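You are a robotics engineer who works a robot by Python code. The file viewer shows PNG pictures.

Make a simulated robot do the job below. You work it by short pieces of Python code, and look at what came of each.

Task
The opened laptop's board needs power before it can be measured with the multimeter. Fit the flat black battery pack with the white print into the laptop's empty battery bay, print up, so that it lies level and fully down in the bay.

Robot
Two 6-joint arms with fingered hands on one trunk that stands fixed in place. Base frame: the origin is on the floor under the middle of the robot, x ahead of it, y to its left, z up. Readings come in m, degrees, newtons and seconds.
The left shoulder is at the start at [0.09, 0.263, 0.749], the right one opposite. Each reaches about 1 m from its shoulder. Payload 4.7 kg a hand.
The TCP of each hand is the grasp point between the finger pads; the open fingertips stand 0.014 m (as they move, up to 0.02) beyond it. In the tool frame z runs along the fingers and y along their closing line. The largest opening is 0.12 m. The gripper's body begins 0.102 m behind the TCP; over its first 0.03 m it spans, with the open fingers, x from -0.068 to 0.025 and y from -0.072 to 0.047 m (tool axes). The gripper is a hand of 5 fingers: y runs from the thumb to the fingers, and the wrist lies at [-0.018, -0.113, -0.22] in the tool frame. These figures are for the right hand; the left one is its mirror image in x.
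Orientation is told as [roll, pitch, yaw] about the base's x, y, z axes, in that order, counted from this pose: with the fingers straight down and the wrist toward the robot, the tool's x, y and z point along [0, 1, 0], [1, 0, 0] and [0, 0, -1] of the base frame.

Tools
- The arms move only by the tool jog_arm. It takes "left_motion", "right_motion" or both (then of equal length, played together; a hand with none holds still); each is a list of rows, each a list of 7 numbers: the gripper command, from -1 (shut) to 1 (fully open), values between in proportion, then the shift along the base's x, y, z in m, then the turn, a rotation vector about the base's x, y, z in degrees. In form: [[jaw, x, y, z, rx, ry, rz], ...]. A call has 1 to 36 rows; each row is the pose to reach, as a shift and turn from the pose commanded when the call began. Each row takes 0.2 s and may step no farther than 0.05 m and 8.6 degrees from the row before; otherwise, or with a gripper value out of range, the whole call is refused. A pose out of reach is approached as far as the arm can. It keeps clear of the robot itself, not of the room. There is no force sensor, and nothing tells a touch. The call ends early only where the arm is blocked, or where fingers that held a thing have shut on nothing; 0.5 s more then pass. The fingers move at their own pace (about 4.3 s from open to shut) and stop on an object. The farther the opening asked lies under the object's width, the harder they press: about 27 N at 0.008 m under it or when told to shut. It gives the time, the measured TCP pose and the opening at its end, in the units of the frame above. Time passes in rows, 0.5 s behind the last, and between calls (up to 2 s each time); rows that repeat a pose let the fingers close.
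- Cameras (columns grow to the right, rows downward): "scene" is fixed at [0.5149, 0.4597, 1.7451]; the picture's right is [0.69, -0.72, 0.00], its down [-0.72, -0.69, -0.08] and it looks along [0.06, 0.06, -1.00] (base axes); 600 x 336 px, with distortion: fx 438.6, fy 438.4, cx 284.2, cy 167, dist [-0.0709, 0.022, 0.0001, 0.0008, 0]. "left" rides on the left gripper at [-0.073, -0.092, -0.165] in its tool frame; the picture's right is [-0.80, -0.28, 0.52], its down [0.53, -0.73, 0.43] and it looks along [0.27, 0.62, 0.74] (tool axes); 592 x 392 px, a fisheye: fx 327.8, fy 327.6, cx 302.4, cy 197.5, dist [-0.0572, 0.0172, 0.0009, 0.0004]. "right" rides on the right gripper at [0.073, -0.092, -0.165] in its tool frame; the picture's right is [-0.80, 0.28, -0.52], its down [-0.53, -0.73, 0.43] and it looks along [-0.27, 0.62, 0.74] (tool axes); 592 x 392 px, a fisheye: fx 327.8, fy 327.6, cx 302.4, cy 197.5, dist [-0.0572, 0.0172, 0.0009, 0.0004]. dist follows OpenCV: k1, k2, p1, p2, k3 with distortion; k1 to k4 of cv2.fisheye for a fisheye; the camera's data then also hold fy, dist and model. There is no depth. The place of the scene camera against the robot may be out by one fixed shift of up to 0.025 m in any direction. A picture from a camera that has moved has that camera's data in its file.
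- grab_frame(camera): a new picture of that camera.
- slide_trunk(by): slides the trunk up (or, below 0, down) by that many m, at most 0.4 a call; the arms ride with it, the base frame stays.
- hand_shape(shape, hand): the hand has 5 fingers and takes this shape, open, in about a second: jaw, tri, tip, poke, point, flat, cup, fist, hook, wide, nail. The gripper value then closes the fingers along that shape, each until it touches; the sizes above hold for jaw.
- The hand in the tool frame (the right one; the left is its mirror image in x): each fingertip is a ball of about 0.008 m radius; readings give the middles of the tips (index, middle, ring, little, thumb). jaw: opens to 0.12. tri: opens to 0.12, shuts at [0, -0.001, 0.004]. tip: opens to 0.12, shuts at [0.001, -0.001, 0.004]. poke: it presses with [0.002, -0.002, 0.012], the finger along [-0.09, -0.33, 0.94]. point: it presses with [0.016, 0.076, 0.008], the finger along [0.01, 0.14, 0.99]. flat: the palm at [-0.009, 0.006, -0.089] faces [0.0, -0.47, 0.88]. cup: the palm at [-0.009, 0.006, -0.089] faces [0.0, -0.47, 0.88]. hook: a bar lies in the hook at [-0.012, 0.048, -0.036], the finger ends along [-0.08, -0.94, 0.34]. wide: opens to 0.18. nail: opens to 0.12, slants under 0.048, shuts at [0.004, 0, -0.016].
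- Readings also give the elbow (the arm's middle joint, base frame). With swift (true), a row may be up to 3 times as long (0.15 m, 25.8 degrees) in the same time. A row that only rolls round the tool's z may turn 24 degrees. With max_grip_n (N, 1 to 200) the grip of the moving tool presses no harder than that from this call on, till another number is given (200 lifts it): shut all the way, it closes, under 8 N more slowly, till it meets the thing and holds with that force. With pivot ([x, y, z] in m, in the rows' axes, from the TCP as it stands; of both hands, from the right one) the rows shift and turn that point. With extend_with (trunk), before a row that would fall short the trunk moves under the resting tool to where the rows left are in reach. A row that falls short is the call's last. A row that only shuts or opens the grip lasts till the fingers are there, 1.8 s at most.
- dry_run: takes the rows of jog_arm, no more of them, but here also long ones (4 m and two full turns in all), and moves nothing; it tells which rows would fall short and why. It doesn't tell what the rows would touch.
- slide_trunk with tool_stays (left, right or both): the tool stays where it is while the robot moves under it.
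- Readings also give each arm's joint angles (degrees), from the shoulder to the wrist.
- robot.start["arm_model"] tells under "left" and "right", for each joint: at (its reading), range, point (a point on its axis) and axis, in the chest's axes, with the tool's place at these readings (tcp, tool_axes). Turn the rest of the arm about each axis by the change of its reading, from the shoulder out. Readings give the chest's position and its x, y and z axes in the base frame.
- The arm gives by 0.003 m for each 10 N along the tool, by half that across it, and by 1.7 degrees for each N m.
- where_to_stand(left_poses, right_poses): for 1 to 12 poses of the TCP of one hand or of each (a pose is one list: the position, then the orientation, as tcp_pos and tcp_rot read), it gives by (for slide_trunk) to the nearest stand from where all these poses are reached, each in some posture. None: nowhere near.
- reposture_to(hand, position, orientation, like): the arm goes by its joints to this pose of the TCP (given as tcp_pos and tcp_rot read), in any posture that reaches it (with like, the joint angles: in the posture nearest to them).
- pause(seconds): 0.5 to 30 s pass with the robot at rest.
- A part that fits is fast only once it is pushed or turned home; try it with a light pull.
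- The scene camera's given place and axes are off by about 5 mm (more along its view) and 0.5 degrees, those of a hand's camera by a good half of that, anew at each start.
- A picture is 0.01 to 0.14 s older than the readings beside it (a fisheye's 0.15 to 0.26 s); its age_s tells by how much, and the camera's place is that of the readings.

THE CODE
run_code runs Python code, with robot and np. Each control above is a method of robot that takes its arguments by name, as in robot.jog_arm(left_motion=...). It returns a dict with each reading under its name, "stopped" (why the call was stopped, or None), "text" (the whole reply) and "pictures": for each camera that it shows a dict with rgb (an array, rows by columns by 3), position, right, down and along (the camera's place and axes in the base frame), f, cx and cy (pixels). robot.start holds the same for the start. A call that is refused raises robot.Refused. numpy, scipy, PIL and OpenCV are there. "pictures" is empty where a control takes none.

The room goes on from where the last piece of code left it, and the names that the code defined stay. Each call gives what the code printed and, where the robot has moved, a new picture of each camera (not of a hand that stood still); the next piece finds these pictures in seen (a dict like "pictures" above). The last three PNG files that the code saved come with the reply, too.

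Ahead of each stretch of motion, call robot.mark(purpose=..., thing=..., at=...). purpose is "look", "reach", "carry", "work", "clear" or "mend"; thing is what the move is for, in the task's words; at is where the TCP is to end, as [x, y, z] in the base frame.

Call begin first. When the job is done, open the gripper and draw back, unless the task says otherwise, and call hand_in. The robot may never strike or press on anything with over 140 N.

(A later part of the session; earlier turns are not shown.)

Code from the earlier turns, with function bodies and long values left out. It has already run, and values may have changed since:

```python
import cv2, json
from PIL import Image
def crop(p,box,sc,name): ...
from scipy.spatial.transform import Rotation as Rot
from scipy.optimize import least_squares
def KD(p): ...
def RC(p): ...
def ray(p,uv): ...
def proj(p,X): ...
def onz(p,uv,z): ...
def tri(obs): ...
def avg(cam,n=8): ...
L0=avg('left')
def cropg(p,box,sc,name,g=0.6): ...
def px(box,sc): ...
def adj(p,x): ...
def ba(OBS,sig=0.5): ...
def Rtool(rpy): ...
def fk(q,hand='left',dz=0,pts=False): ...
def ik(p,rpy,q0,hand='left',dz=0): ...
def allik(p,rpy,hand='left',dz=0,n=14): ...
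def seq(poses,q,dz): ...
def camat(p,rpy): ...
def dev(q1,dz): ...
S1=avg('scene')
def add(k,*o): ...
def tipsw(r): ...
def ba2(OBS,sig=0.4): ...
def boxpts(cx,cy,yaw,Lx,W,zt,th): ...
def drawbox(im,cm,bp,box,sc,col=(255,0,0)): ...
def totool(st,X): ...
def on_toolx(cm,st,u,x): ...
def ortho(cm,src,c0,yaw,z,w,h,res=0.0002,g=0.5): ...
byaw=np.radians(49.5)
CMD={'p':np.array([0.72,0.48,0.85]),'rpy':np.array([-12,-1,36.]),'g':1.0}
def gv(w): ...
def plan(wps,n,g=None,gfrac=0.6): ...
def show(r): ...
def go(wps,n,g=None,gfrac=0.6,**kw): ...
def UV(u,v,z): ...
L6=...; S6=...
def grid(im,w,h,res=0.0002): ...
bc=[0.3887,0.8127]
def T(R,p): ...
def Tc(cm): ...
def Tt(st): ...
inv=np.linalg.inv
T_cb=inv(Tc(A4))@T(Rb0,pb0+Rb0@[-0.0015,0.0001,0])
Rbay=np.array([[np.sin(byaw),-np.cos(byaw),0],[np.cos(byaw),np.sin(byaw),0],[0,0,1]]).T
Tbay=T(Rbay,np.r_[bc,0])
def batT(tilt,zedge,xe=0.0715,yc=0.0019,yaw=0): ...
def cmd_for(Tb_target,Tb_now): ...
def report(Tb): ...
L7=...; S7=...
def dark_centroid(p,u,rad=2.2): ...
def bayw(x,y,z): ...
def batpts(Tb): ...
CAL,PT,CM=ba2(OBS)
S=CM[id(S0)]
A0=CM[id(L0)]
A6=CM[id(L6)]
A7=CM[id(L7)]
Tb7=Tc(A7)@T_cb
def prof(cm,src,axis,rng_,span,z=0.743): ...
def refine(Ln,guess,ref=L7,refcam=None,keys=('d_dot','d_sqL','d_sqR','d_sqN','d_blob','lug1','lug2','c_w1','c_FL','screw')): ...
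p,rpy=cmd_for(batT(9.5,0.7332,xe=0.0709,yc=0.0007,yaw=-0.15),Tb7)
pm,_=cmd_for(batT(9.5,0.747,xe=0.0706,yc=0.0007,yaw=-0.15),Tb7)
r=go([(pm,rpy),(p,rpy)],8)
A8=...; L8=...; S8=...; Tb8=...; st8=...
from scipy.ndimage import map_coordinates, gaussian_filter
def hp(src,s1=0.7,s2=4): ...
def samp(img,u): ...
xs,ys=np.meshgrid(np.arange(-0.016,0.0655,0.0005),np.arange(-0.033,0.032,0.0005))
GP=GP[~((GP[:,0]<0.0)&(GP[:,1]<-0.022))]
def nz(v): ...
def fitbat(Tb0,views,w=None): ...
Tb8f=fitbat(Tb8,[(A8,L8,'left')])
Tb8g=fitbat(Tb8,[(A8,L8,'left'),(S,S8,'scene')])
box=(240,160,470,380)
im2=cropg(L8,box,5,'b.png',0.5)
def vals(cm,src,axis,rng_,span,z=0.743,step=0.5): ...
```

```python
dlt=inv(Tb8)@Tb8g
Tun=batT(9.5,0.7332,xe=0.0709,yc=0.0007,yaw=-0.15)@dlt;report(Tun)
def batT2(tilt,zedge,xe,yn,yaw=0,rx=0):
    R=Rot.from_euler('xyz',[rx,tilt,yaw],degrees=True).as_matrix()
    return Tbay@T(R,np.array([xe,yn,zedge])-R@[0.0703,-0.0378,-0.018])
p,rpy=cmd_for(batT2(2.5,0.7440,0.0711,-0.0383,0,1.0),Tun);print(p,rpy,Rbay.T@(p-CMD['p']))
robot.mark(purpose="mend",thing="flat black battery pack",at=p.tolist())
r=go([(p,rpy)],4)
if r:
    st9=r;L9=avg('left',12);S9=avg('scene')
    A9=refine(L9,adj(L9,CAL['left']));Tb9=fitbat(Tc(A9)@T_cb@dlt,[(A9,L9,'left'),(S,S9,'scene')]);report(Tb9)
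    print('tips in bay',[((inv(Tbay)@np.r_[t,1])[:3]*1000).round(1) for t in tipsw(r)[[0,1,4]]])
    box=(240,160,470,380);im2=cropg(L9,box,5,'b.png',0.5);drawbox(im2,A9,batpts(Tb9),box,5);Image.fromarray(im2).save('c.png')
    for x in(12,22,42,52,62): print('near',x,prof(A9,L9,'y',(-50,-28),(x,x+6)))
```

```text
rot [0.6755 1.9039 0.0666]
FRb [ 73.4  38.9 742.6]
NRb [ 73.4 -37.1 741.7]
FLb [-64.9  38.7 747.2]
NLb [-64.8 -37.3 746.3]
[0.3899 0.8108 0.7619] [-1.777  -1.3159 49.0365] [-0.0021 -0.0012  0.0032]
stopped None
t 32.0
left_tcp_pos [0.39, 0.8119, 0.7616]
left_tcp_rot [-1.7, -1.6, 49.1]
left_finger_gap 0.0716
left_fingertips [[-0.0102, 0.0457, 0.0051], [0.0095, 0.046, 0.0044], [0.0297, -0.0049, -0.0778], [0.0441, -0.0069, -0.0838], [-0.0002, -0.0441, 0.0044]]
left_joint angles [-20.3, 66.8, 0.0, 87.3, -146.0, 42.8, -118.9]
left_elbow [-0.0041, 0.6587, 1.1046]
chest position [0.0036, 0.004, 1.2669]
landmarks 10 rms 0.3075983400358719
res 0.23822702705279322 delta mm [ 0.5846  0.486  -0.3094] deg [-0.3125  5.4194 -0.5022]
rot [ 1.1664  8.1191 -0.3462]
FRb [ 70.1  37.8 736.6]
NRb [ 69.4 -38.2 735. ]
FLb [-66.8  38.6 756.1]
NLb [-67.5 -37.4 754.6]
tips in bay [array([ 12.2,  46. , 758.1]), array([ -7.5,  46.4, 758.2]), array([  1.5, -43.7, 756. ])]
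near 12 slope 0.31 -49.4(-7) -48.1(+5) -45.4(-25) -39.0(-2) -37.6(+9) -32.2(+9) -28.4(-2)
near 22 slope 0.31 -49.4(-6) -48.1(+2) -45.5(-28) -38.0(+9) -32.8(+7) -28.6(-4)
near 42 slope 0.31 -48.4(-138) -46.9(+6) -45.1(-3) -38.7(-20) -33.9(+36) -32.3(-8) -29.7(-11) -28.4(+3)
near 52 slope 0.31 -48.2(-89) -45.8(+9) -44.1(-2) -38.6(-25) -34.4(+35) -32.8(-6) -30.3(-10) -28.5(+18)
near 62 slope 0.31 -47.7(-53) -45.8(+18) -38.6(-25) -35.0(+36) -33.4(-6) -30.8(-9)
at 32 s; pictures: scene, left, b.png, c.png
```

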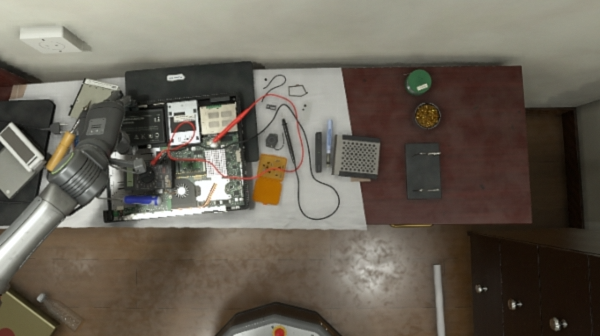

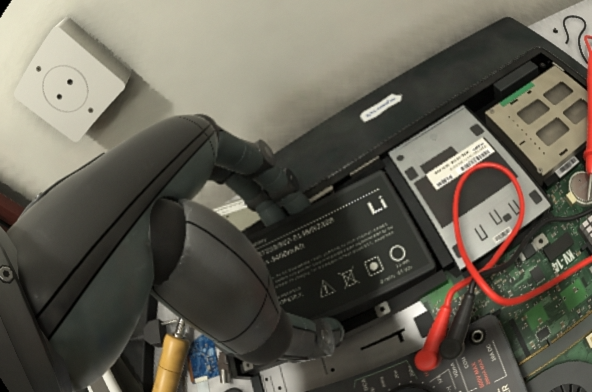

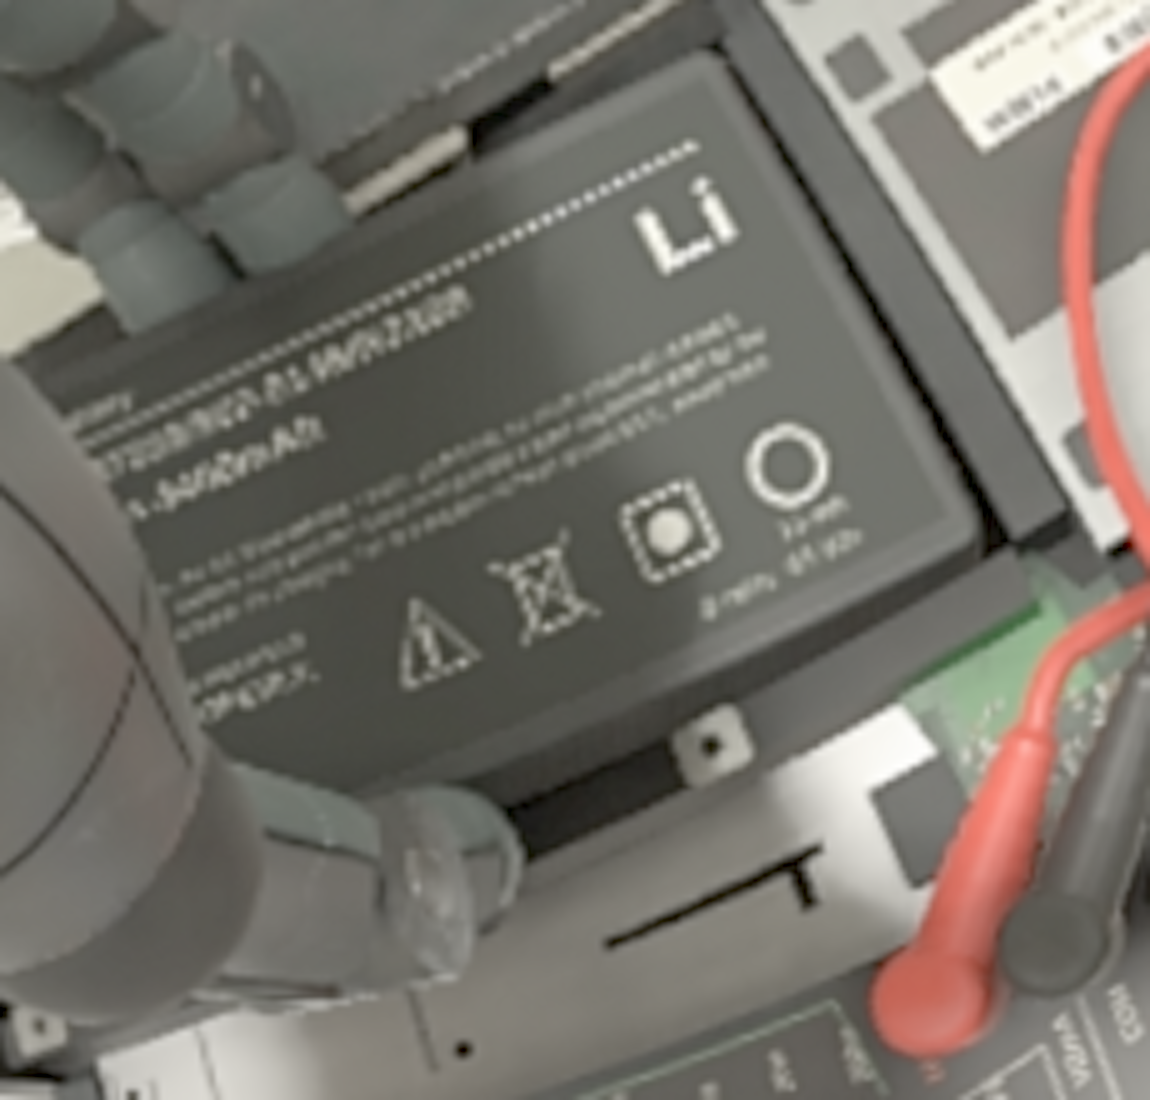

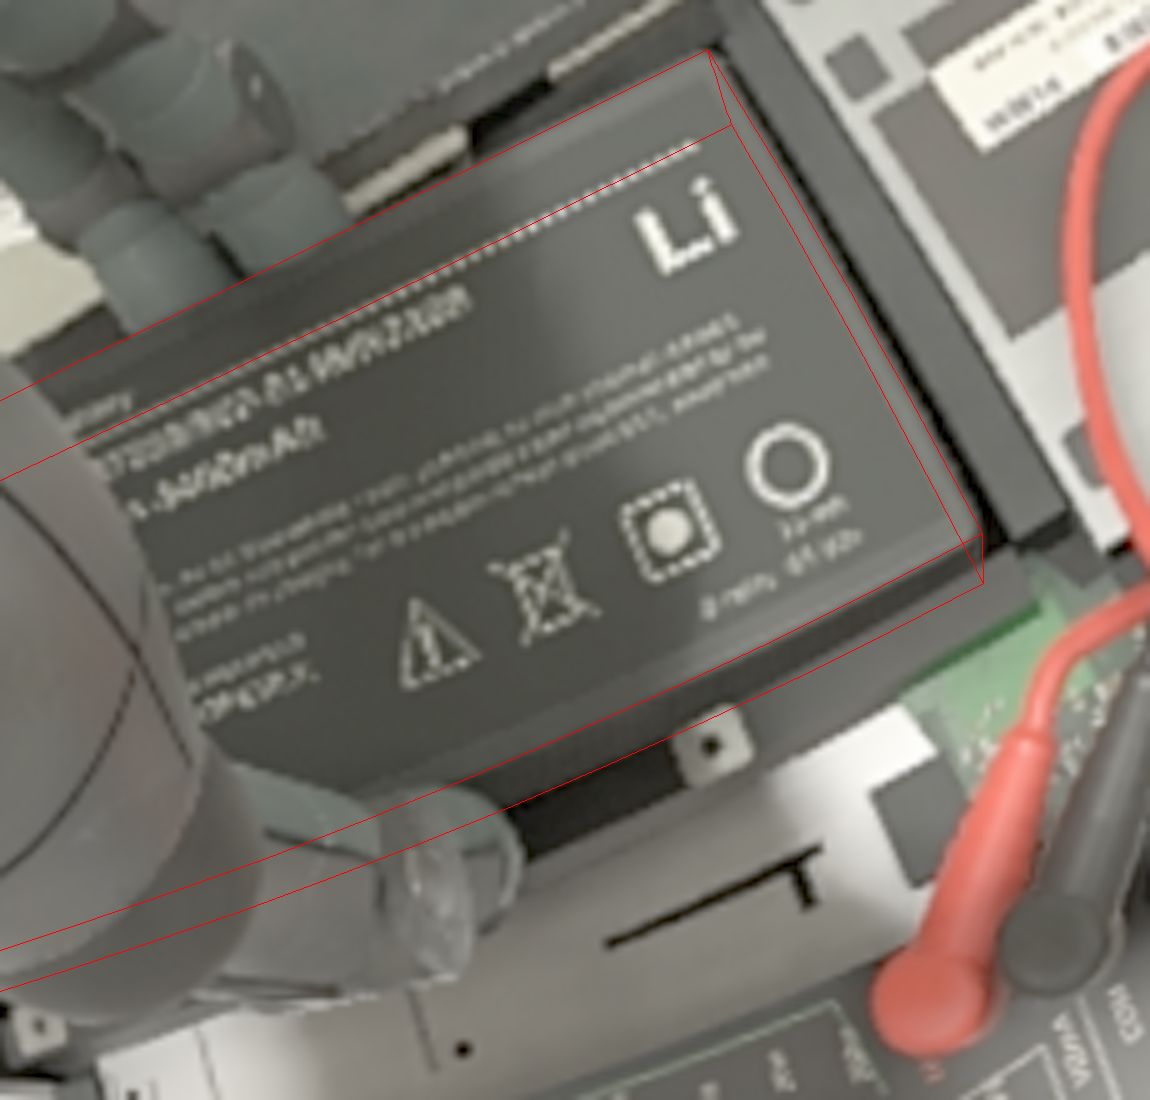

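```python
p,rpy=cmd_for(batT2(8.0,0.7328,0.0712,-0.0381,-0.1,0.7),Tb9);print(p,rpy,Rbay.T@(p-CMD['p']))
robot.mark(purpose="carry",thing="flat black battery pack",at=p.tolist())
T_cb9=inv(Tc(A9))@Tb9
r=go([(p,rpy)],3)
if r:
    st10=r;L10=avg('left',12);S10=avg('scene')
    A10=refine(L10,adj(L10,CAL['left']));Tb10=fitbat(Tc(A10)@T_cb9,[(A10,L10,'left'),(S,S10,'scene')]);report(Tb10)
    print('tips in bay',[((inv(Tbay)@np.r_[t,1])[:3]*1000).round(1) for t in tipsw(r)[[0,1,4]]])
    box=(230,150,470,380);im2=cropg(L10,box,5,'b.png',0.5)
    for x in(12,22,42,52,62): print('near',x,prof(A10,L10,'y',(-50,-28),(x,x+6)))
```

```text
[0.391  0.8098 0.7592] [-1.8968 -0.8542 49.3504] [ 0.0015 -0.0001 -0.0027]
stopped None
t 33.2
left_tcp_pos [0.3914, 0.8117, 0.7619]
left_tcp_rot [-1.6, -1.4, 49.2]
left_finger_gap 0.0711
left_fingertips [[-0.0102, 0.0457, 0.0051], [0.0113, 0.045, 0.0041], [0.0297, -0.0049, -0.0778], [0.0441, -0.0069, -0.0838], [-0.0002, -0.0441, 0.0044]]
left_joint angles [-19.7, 66.6, 0.0, 86.9, -145.5, 43.1, -119.7]
left_elbow [-0.0007, 0.6584, 1.1059]
chest position [0.0034, 0.0039, 1.2669]
landmarks 10 rms 0.23848987947722833
res 0.24187162368090356 delta mm [-0.167  -0.2879  0.1295] deg [0.1127 0.3032 0.1898]
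rot [ 1.1185  8.3931 -0.1879]
FRb [ 70.8  38.3 736.1]
NRb [ 70.3 -37.7 734.6]
FLb [-66.1  38.8 756.3]
NLb [-66.5 -37.2 754.8]
tips in bay [array([ 13.3,  46.7, 758.2]), array([ -8.2,  46.1, 758.6]), array([  2.8, -43. , 756.4])]
near 12 slope 0.31 -49.4(-5) -48.0(+2) -45.4(-28) -38.7(-3) -37.2(+9) -31.9(+9)
near 22 slope 0.31 -49.3(-7) -48.0(+2) -45.4(-25) -39.1(-3) -37.7(+10) -32.4(+7) -28.5(-4)
near 42 slope 0.31 -49.7(+4) -48.2(-119) -46.7(+5) -44.8(-2) -38.6(-20) -37.0(+2) -33.5(+36) -31.9(-8) -29.3(-11)
near 52 slope 0.31 -48.2(-90) -45.9(+7) -44.2(-2) -38.6(-26) -37.1(+2) -34.1(+36) -32.4(-6) -29.8(-10) -28.4(+5)
near 62 slope 0.31 -47.6(-58) -45.8(+16) -38.7(-28) -34.6(+35) -32.9(-6) -30.5(-8)
at 35 s; pictures: scene, b.png
```

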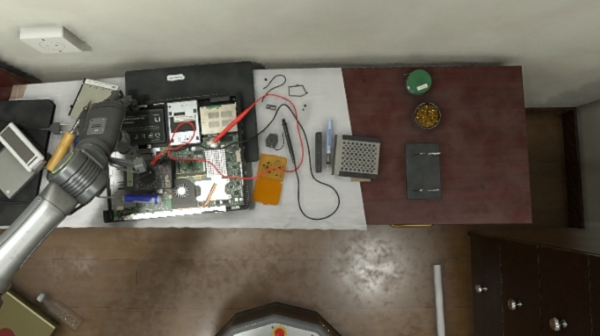

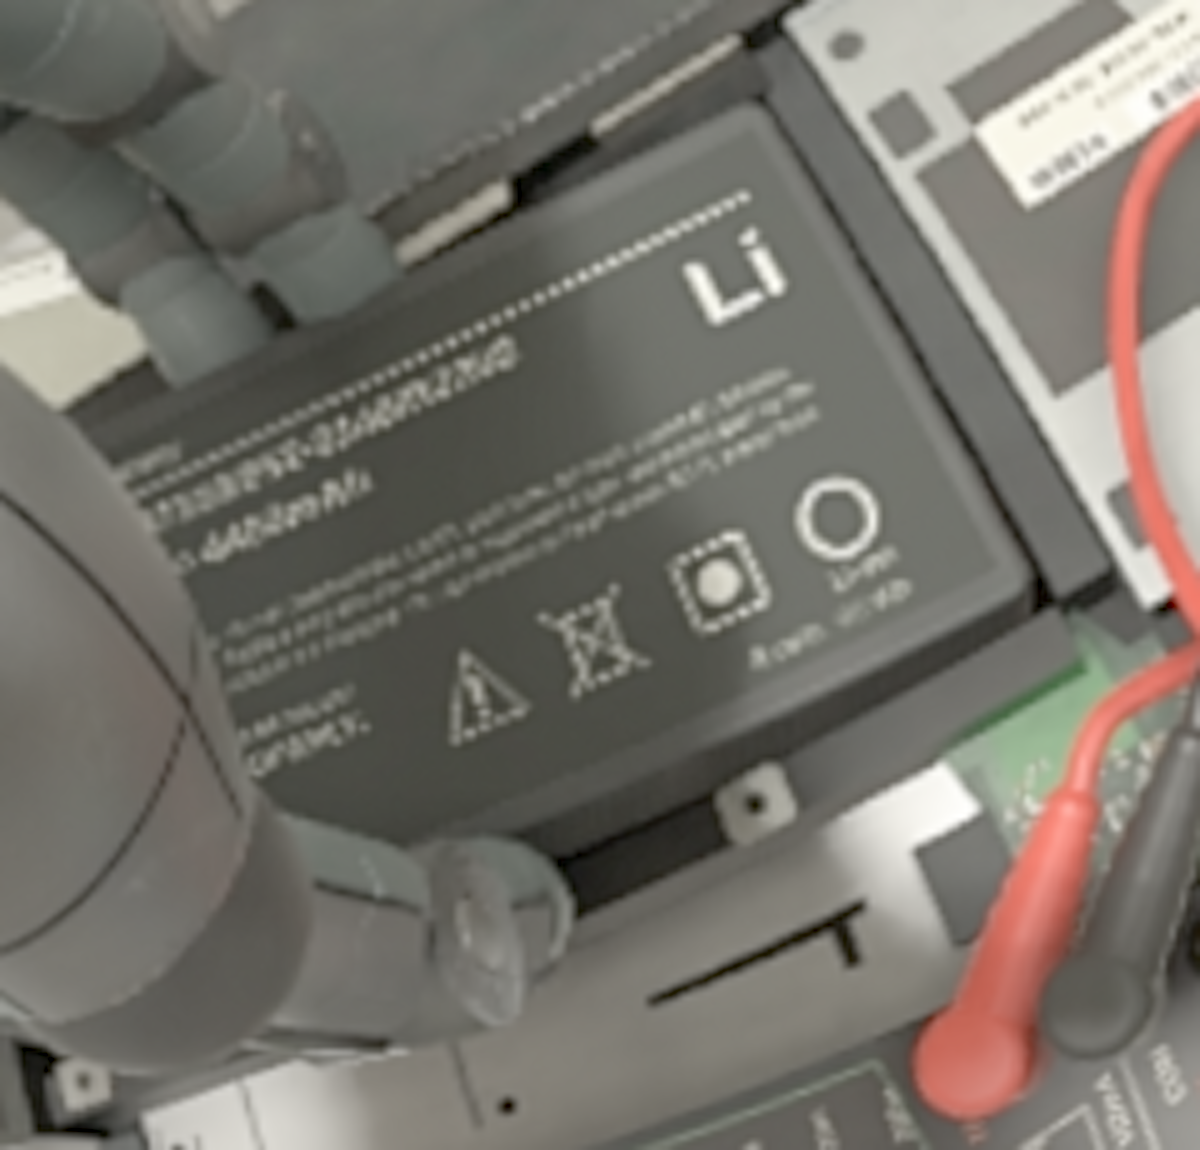

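```python
robot.mark(purpose="clear",thing="flat black battery pack",at=(CMD['p']+[0,0,0.004]).tolist())
sh=Rbay@[0.0004,0,0]
rows=[[gv(w),float(sh[0]),float(sh[1]),z,0,0,0] for w,z in((0.069,0.002),(0.072,0.0025),(0.075,0.0025),(0.078,0.003),(0.081,0.0035),(0.084,0.004),(0.087,0.004))]
r=robot.jog_arm(left_motion=rows);CMD['p']=CMD['p']+sh+[0,0,0.004];CMD['g']=gv(0.087);show(r);st11=r
L11=avg('left',12);S11=avg('scene')
A11=refine(L11,adj(L11,CAL['left']))
Tb11=fitbat(batT2(1,0.733,0.071,-0.0378),[(A11,L11,'left'),(S,S11,'scene')]);report(Tb11)
print('tips in bay',[((inv(Tbay)@np.r_[t,1])[:3]*1000).round(1) for t in tipsw(r)[[0,1,4]]])
box=(230,150,470,380);im2=cropg(L11,box,5,'b.png',0.5);drawbox(im2,A11,batpts(Tb11),box,5);Image.fromarray(im2).save('c.png')
```

```text
stopped None
t 37.4
left_tcp_pos [0.3909, 0.8094, 0.7642]
left_tcp_rot [-1.8, -0.9, 49.5]
left_finger_gap 0.0878
left_fingertips [[-0.01, 0.052, 0.0037], [0.0105, 0.0528, 0.0051], [0.0301, -0.0076, -0.0679], [0.0438, -0.0095, -0.0759], [0.0004, -0.0534, 0.0039]]
left_joint angles [-19.9, 67.0, 0.0, 87.2, -144.8, 43.5, -119.4]
left_elbow [-0.0022, 0.6549, 1.1078]
chest position [0.0034, 0.0041, 1.2668]
landmarks 9 rms 0.23408095341306248
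res 0.2384596487074197 delta mm [ 1.4698 -0.4912 -1.5948] deg [ 0.3883 -0.7002 -0.4497]
rot [ 0.3832  0.3013 -0.4521]
FRb [ 73.   37.3 732.5]
NRb [ 72.4 -38.7 732. ]
FLb [-65.3  38.4 733.2]
NLb [-65.9 -37.6 732.7]
tips in bay [array([ 13.9,  51. , 761.6]), array([ -6.5,  51.8, 759.6]), array([  3.5, -54.4, 759.5])]
at 39 s; pictures: scene, left, b.png, c.png
```

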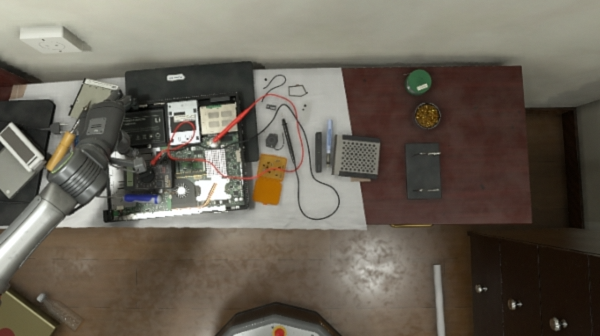

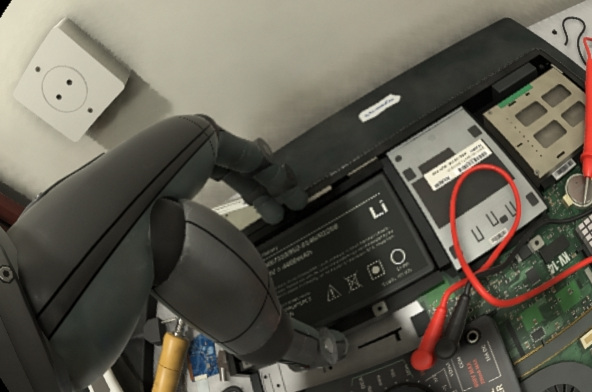

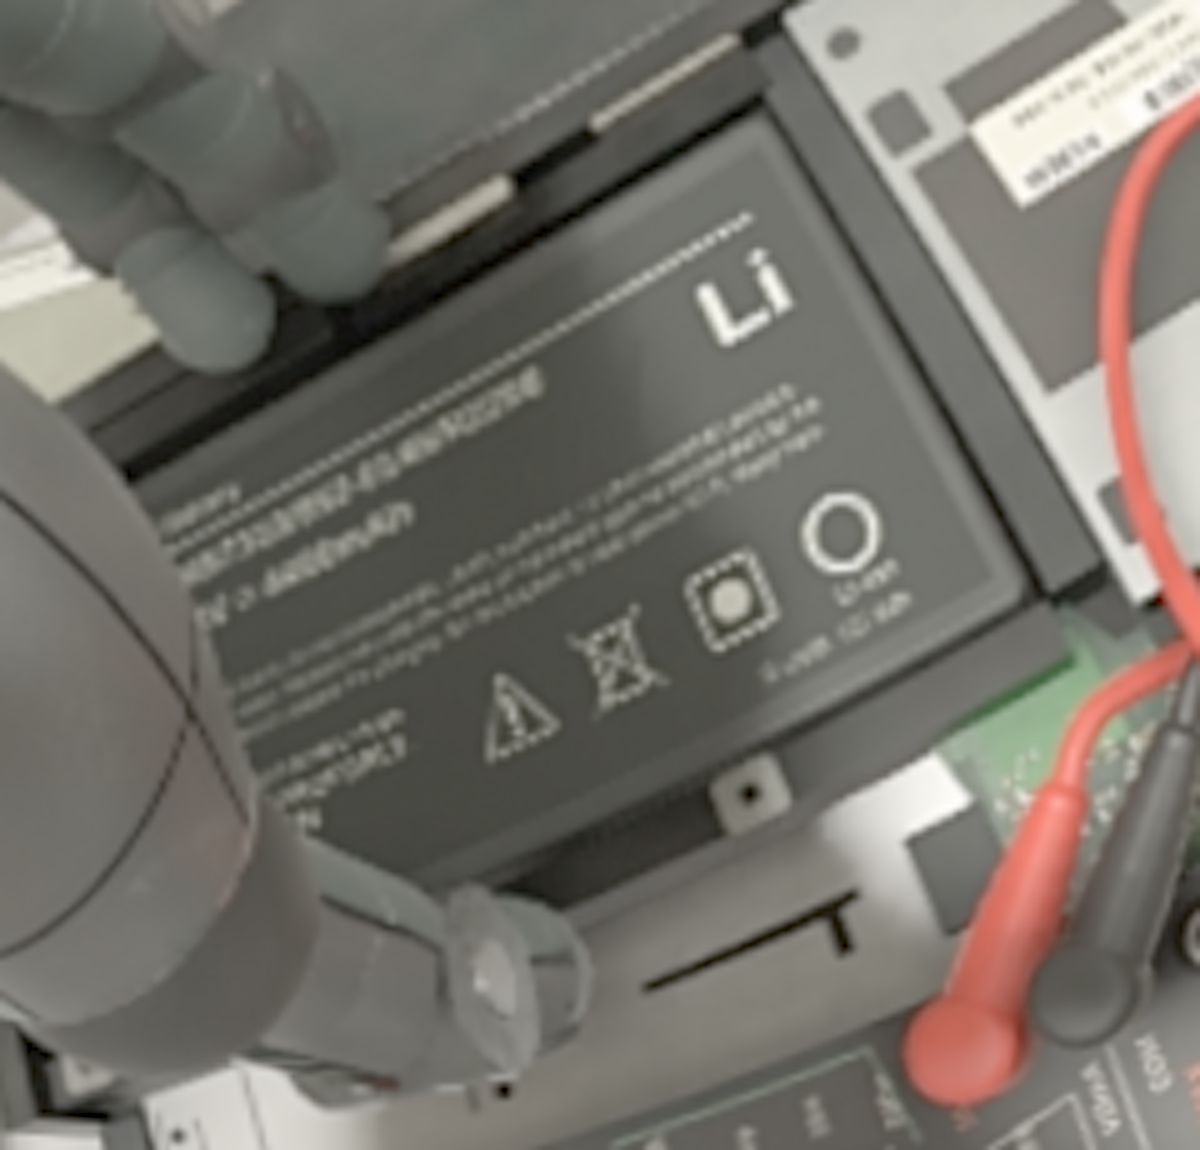

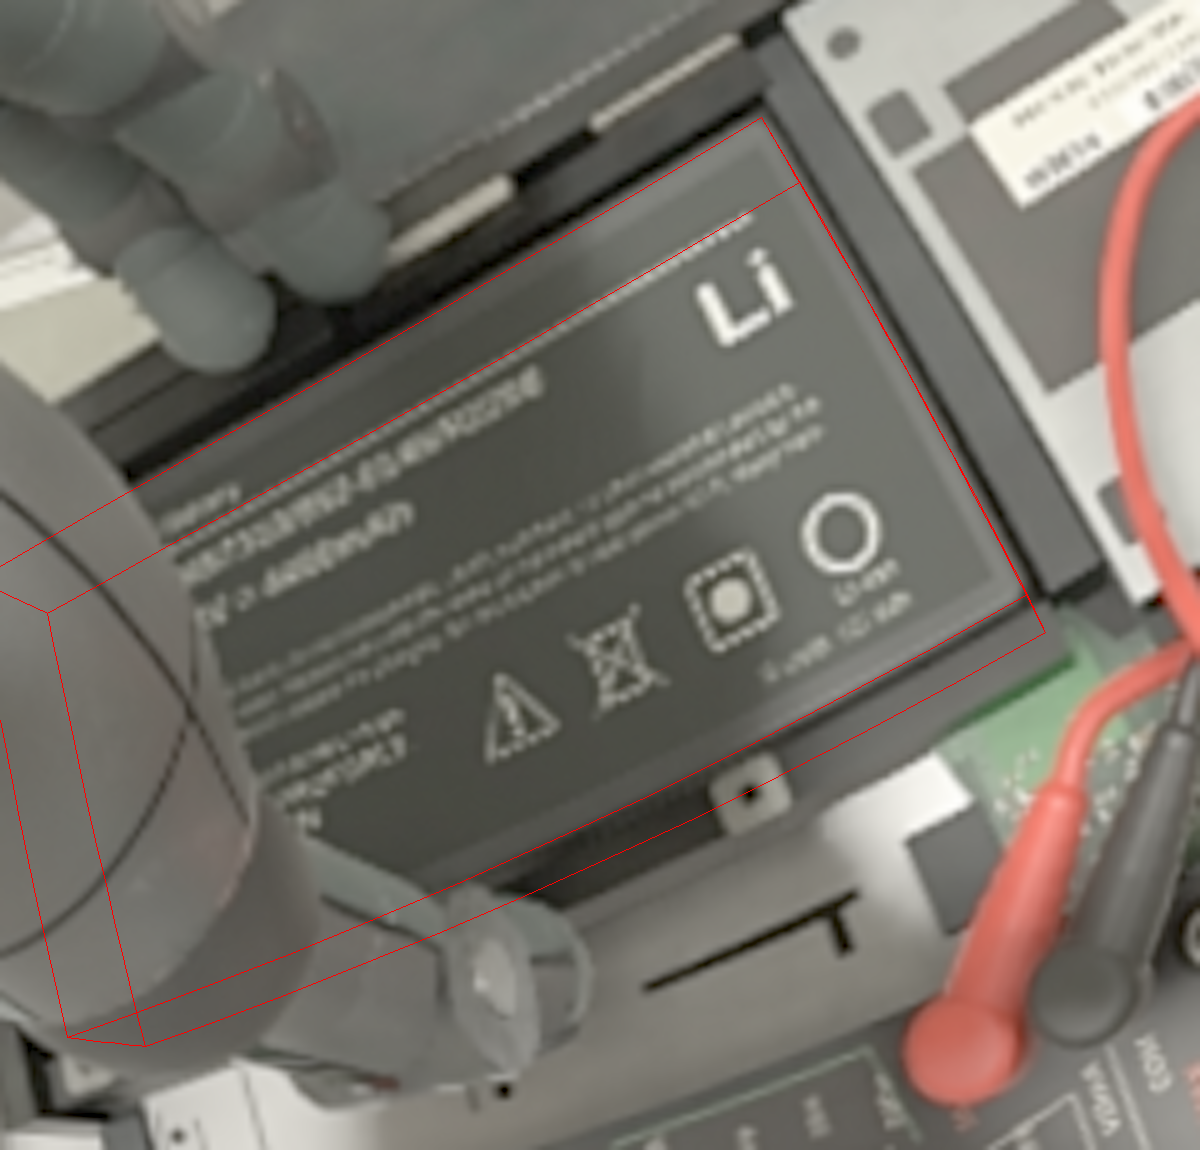

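```python
pp=bayw(2,0.5,0.7600);PR=[-0.7,-1,49.4]
endp=np.array([0.385,0.60,0.87]);ER=[0,0,45]
rows,_=plan([(pp+[0,0,0.01],PR),(pp,PR),(pp+[0,-0.005,0.05],PR),(endp,ER)],30);print(robot.dry_run(left_motion=rows)['text'])
seq([[*(pp+[0,-0.005,0.05]),*PR],[0.387,0.72,0.855,0,0,47],[*endp,*ER]],np.array(st11['left_joint angles']),0.53)
robot.mark(purpose="work",thing="flat black battery pack",at=pp.tolist())
rows,new=plan([(pp+[0,0,0.009],PR)],2,g=gv(0.08),gfrac=1)
last=np.array(rows[-1])
for w,z in((0.072,0),(0.065,0),(0.058,0),(0.051,0),(0.045,0),(0.045,-0.001),(0.045,-0.004),(0.045,-0.007),(0.045,-0.009)):
    q=last.copy();q[0]=gv(w);q[3]+=z;rows.append(q.tolist())
new['p']=pp;new['g']=gv(0.045)
r=robot.jog_arm(left_motion=rows);CMD.update(new);show(r)
L12=avg('left',6);S12=avg('scene',6)
A12=refine(L12,adj(L12,CAL['left']))
print('tips in bay',[((inv(Tbay)@np.r_[t,1])[:3]*1000).round(1) for t in tipsw(r)[[0,1,4]]])
GPall=GP;GP=GP[GP[:,0]>0.022]
report(fitbat(Tb11,[(A11,L11,'left'),(S,S11,'scene')]))
Tb12=fitbat(Tb11,[(A12,L12,'left'),(S,S12,'scene')]);report(Tb12);GP=GPall
box=(230,150,470,380);im2=cropg(L12,box,5,'c.png',0.5);drawbox(im2,A12,batpts(Tb11),box,5);Image.fromarray(im2).save('c.png')
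```

```text
every row is in reach
left fingertips at the last pose, as now bent (base frame): [[0.429, 0.63, 0.865], [0.416, 0.645, 0.865], [0.358, 0.616, 0.936], [0.347, 0.624, 0.943], [0.348, 0.563, 0.866]]
   [ 0.391  0.807  0.81  -0.7   -1.    49.4  ] [ -22.   73.    0.   92. -142.   46. -115.] 0.0 elbow [0.   0.67 1.15]
   [ 0.387  0.72   0.855  0.     0.    47.   ] [ -28.   80.    0.  110. -146.   54. -100.] 0.0 elbow [-0.    0.68  1.21]
   [ 0.385  0.6    0.87   0.     0.    45.   ] [ -22.   71.    0.  129. -153.   76.  -99.] 0.0 elbow [-0.    0.67  1.14]
stopped None
t 43.1
left_tcp_pos [0.3905, 0.8113, 0.7644]
left_tcp_rot [-0.8, -0.6, 49.3]
left_finger_gap 0.0461
left_fingertips [[-0.0095, 0.0311, 0.0037], [0.011, 0.0302, 0.0033], [0.0295, -0.0088, -0.0662], [0.0427, -0.0103, -0.0729], [0.0016, -0.0323, 0.0029]]
left_joint angles [-19.1, 66.8, 0.0, 86.8, -144.7, 44.8, -120.7]
left_elbow [0.0035, 0.6593, 1.1057]
chest position [0.0028, 0.0036, 1.2683]
landmarks 10 rms 0.32520678501893585
tips in bay [array([ 11.9,  31.2, 761.2]), array([ -8.6,  30.4, 761.3]), array([  0.6, -32.2, 761.1])]
res 0.22814224087034873 delta mm [-0.0202  0.1541 -0.2167] deg [ 0.2163  0.0551 -0.0251]
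rot [ 0.5994  0.3567 -0.4767]
FRb [ 73.   37.5 732.4]
NRb [ 72.3 -38.5 731.6]
FLb [-65.3  38.6 733.2]
NLb [-66.  -37.4 732.4]
res 0.24554924198363862 delta mm [ 0.0251  0.1738 -0.322 ] deg [0.1463 0.198  0.0783]
rot [ 0.5301  0.4987 -0.3722]
FRb [ 72.9  37.6 732. ]
NRb [ 72.4 -38.4 731.3]
FLb [-65.4  38.5 733.2]
NLb [-65.9 -37.5 732.5]
at 43 s; pictures: scene, left, c.png
```

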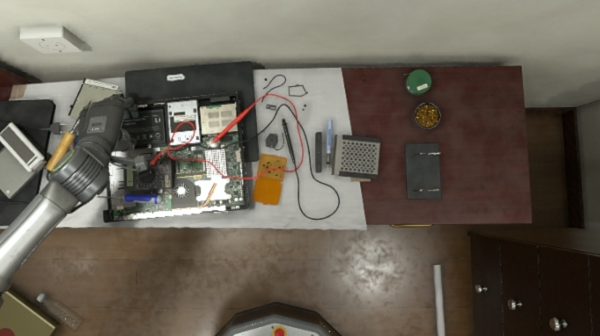

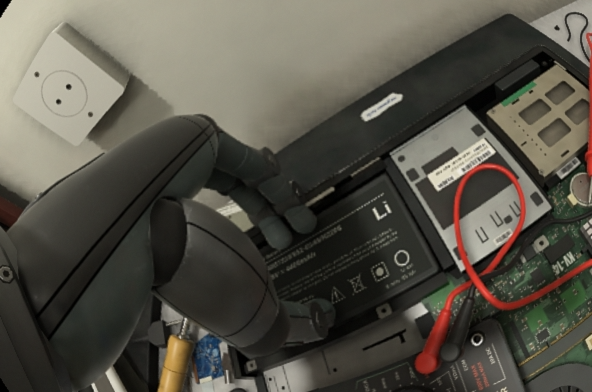

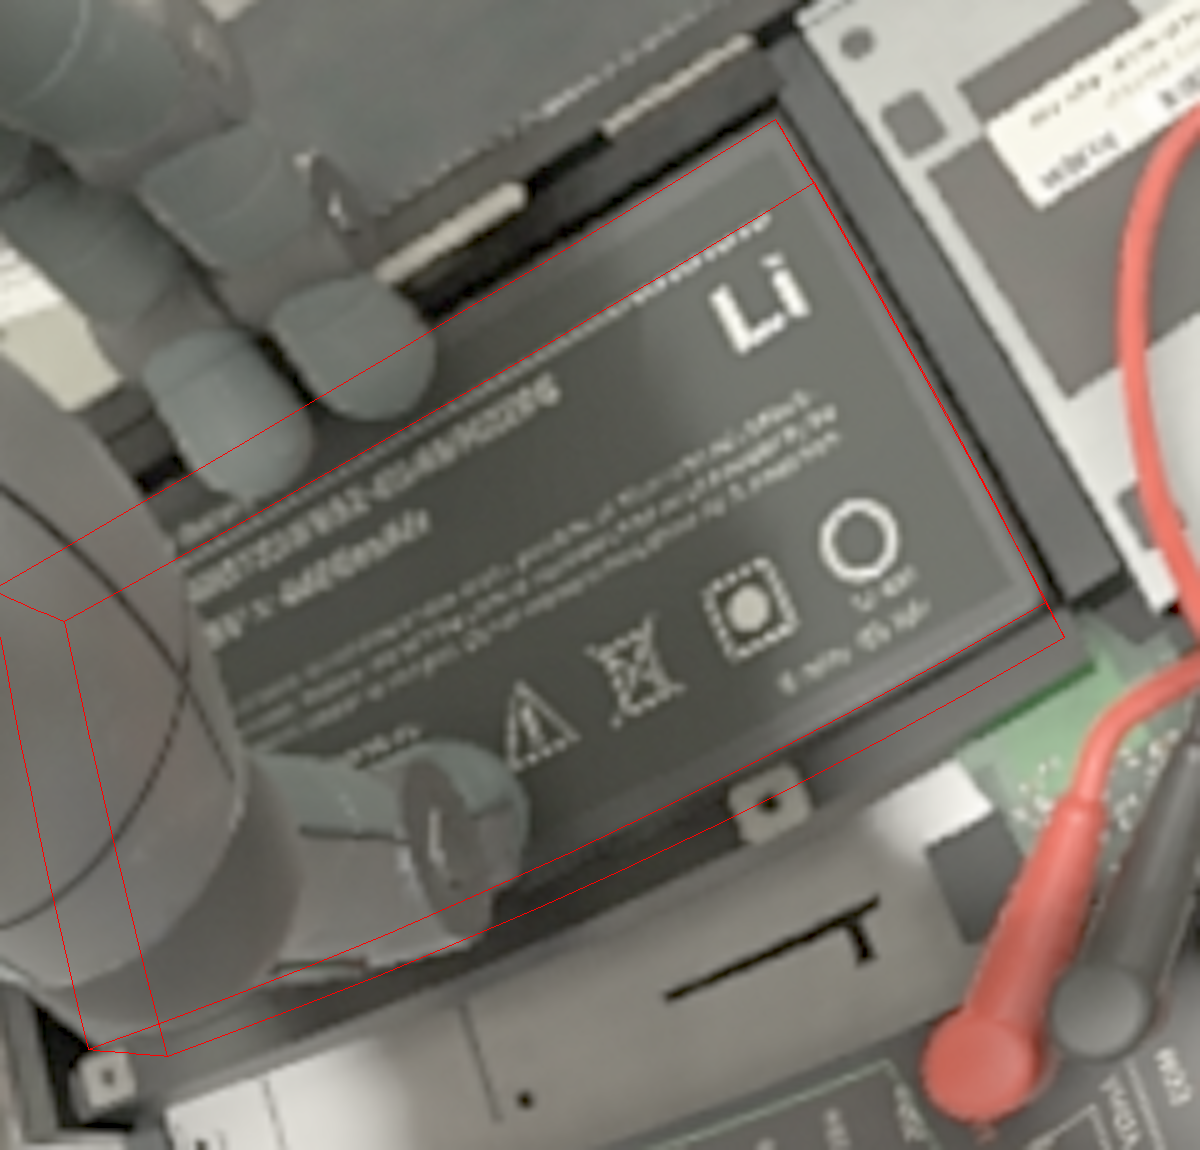

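```python
robot.mark(purpose="clear",thing="flat black battery pack",at=endp.tolist())
rows,new=plan([(pp+[0,0,0.02],PR),(pp+[0,-0.015,0.06],PR),(np.array([0.387,0.72,0.858]),[0,0,47]),(endp,ER)],16)
for i,q in enumerate(rows): q[0]=float(np.interp(i,[2,14],[gv(0.045),1]))
d=robot.dry_run(left_motion=rows);assert 'every row is in reach' in d['text'],d['text']
r=robot.jog_arm(left_motion=rows);CMD.update(new);show(r)
L13=avg('left',12);S13=avg('scene')
A13=adj(L13,CAL['left'])
box=(80,50,280,240)
Image.fromarray(np.hstack([cropg(S1,box,4,'a.png',0.7),cropg(S13,box,4,'a.png',0.7)])).save('a.png')
box=(90,90,190,165);im=cropg(S13,box,10,'b.png',0.5);drawbox(im,S,batpts(Tb11),box,10);Image.fromarray(im).save('b.png')
df=np.abs(S13['f32']/S13['f32'][:60].mean()-S1['f32']/S1['f32'][:60].mean()).mean(2)
Image.fromarray(cv2.resize(np.clip(df*400,0,255).astype(np.uint8),None,fx=2,fy=2)).save('c.png')
```

```text
stopped None
t 46.9
left_tcp_pos [0.3858, 0.5997, 0.8692]
left_tcp_rot [0.1, 0.0, 45.0]
left_finger_gap 0.1148
left_fingertips [[-0.0109, 0.066, 0.0053], [0.0102, 0.0681, 0.0049], [0.0295, -0.0088, -0.0662], [0.0427, -0.0103, -0.0729], [0.0, -0.0693, 0.0033]]
left_joint angles [-22.1, 71.4, 0.0, 129.7, -153.5, 77.2, -97.8]
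left_elbow [-0.0013, 0.6693, 1.1386]
chest position [0.0034, 0.0038, 1.2676]
at 47 s; pictures: scene, left, a.png, b.png, c.png
```

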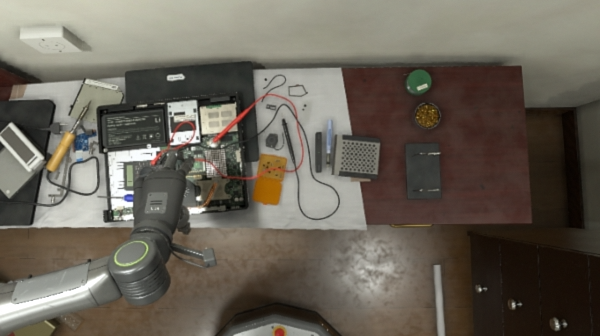

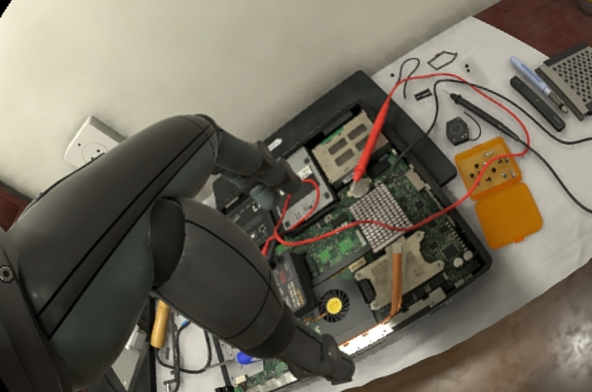

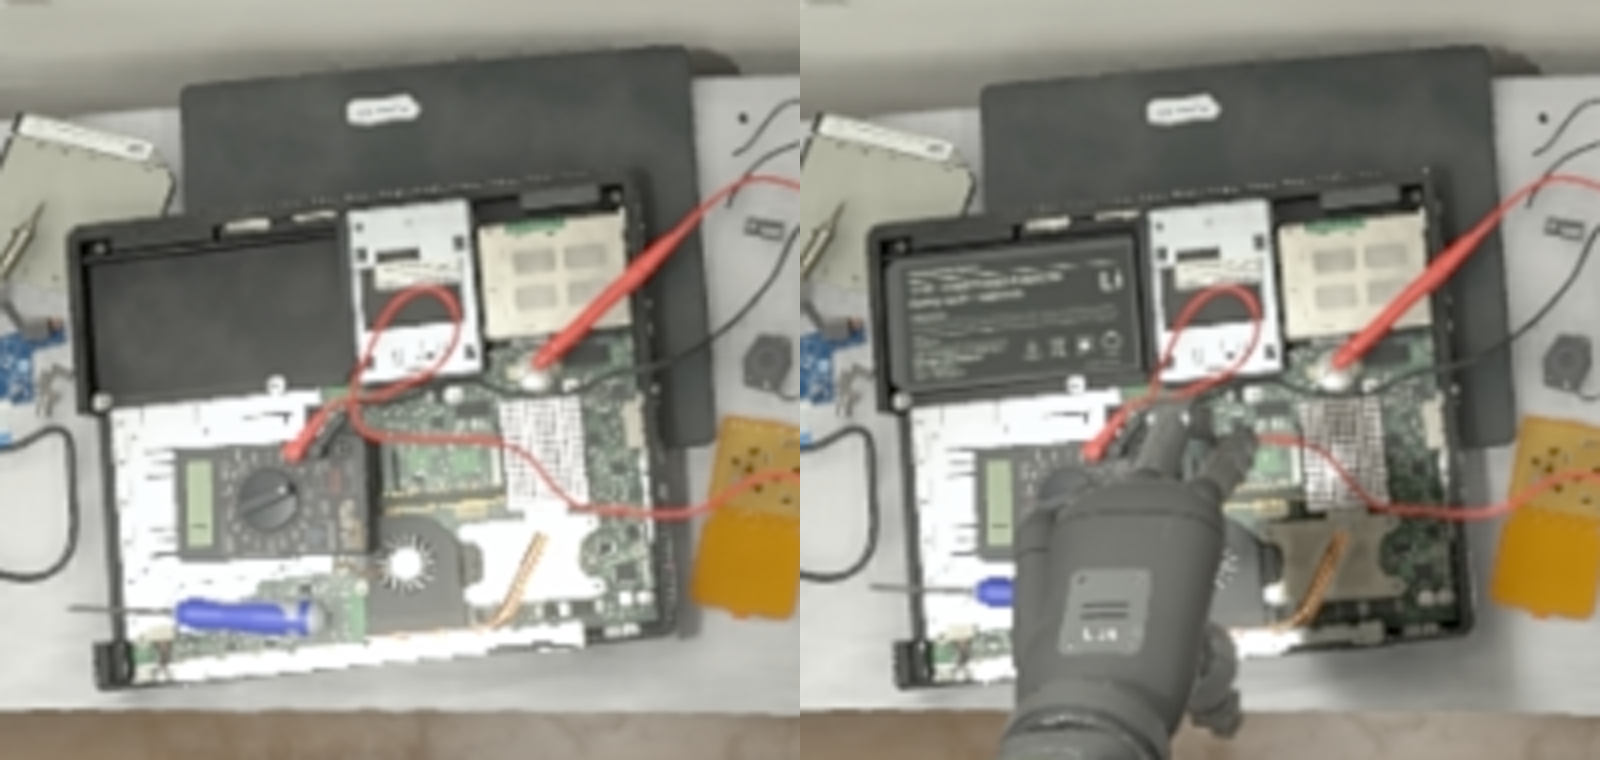

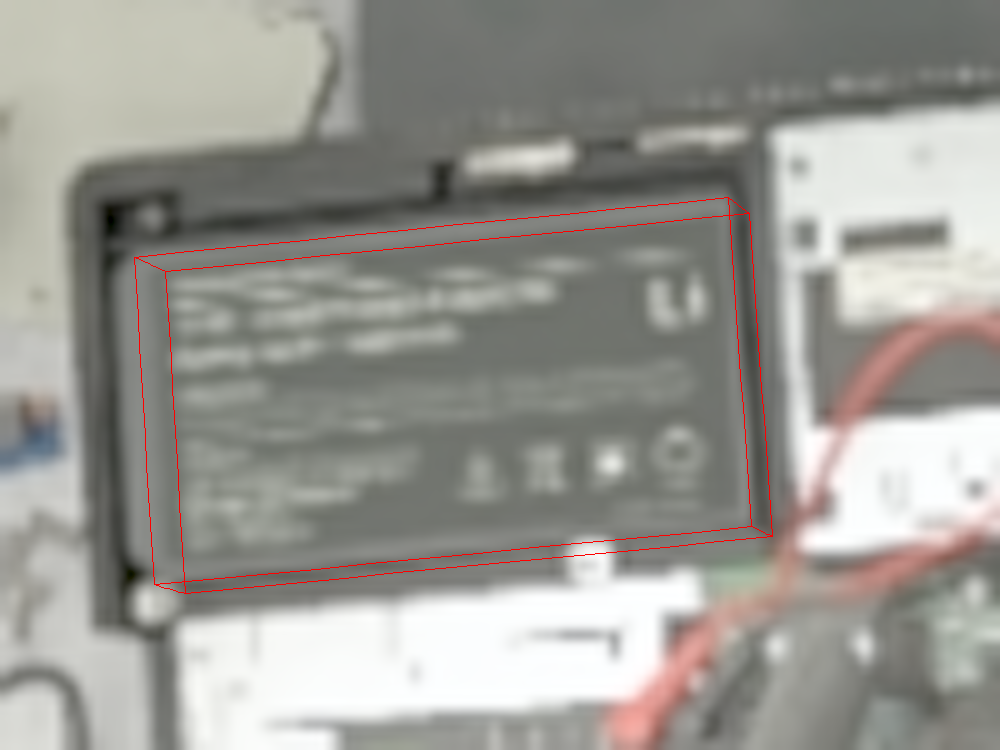

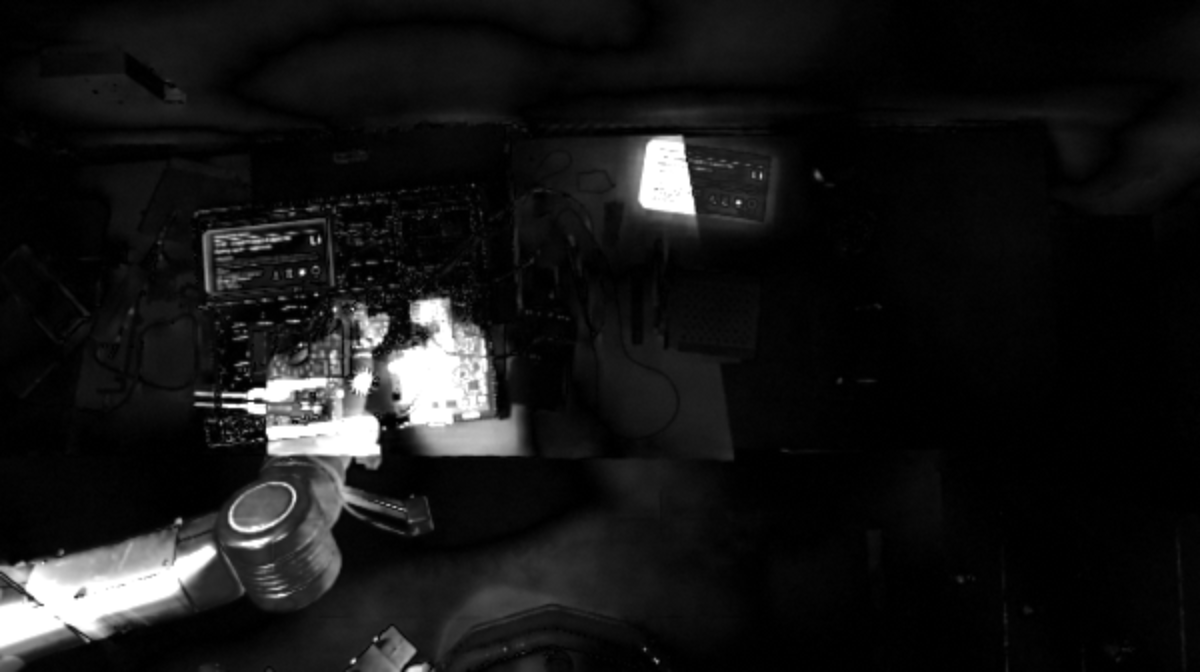

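```python
for n_,p in (('start',S1),('carry',S6),('hover',S7),('rim touch',S8),('shift',S9),('lowered',S10),('released',S11),('pressed',S12),('end',S13)):
    f=p['f32'][190:215,123:131];m=np.clip(f[...,2]-f[...,0]-40,0,None);yy=(m.sum(1)*np.arange(190,215)).sum()/m.sum()
    print(n_,round(yy,1),onz(S,(127,yy),0.755))
```

```text
start 203.0 [0.2627 0.6998 0.755 ]
carry 203.1 [0.2626 0.6997 0.755 ]
hover 203.3 [0.2622 0.6994 0.755 ]
rim touch 198.5 [0.2698 0.7069 0.755 ]
shift 199.6 [0.2681 0.7053 0.755 ]
lowered 197.6 [0.2712 0.7084 0.755 ]
released 197.7 [0.271  0.7082 0.755 ]
pressed 197.8 [0.2709 0.7081 0.755 ]
end 197.7 [0.2711 0.7083 0.755 ]
at 47 s; pictures: none, as the robot has not moved
```

Request:
hand_in()

```text
Handed in.
```

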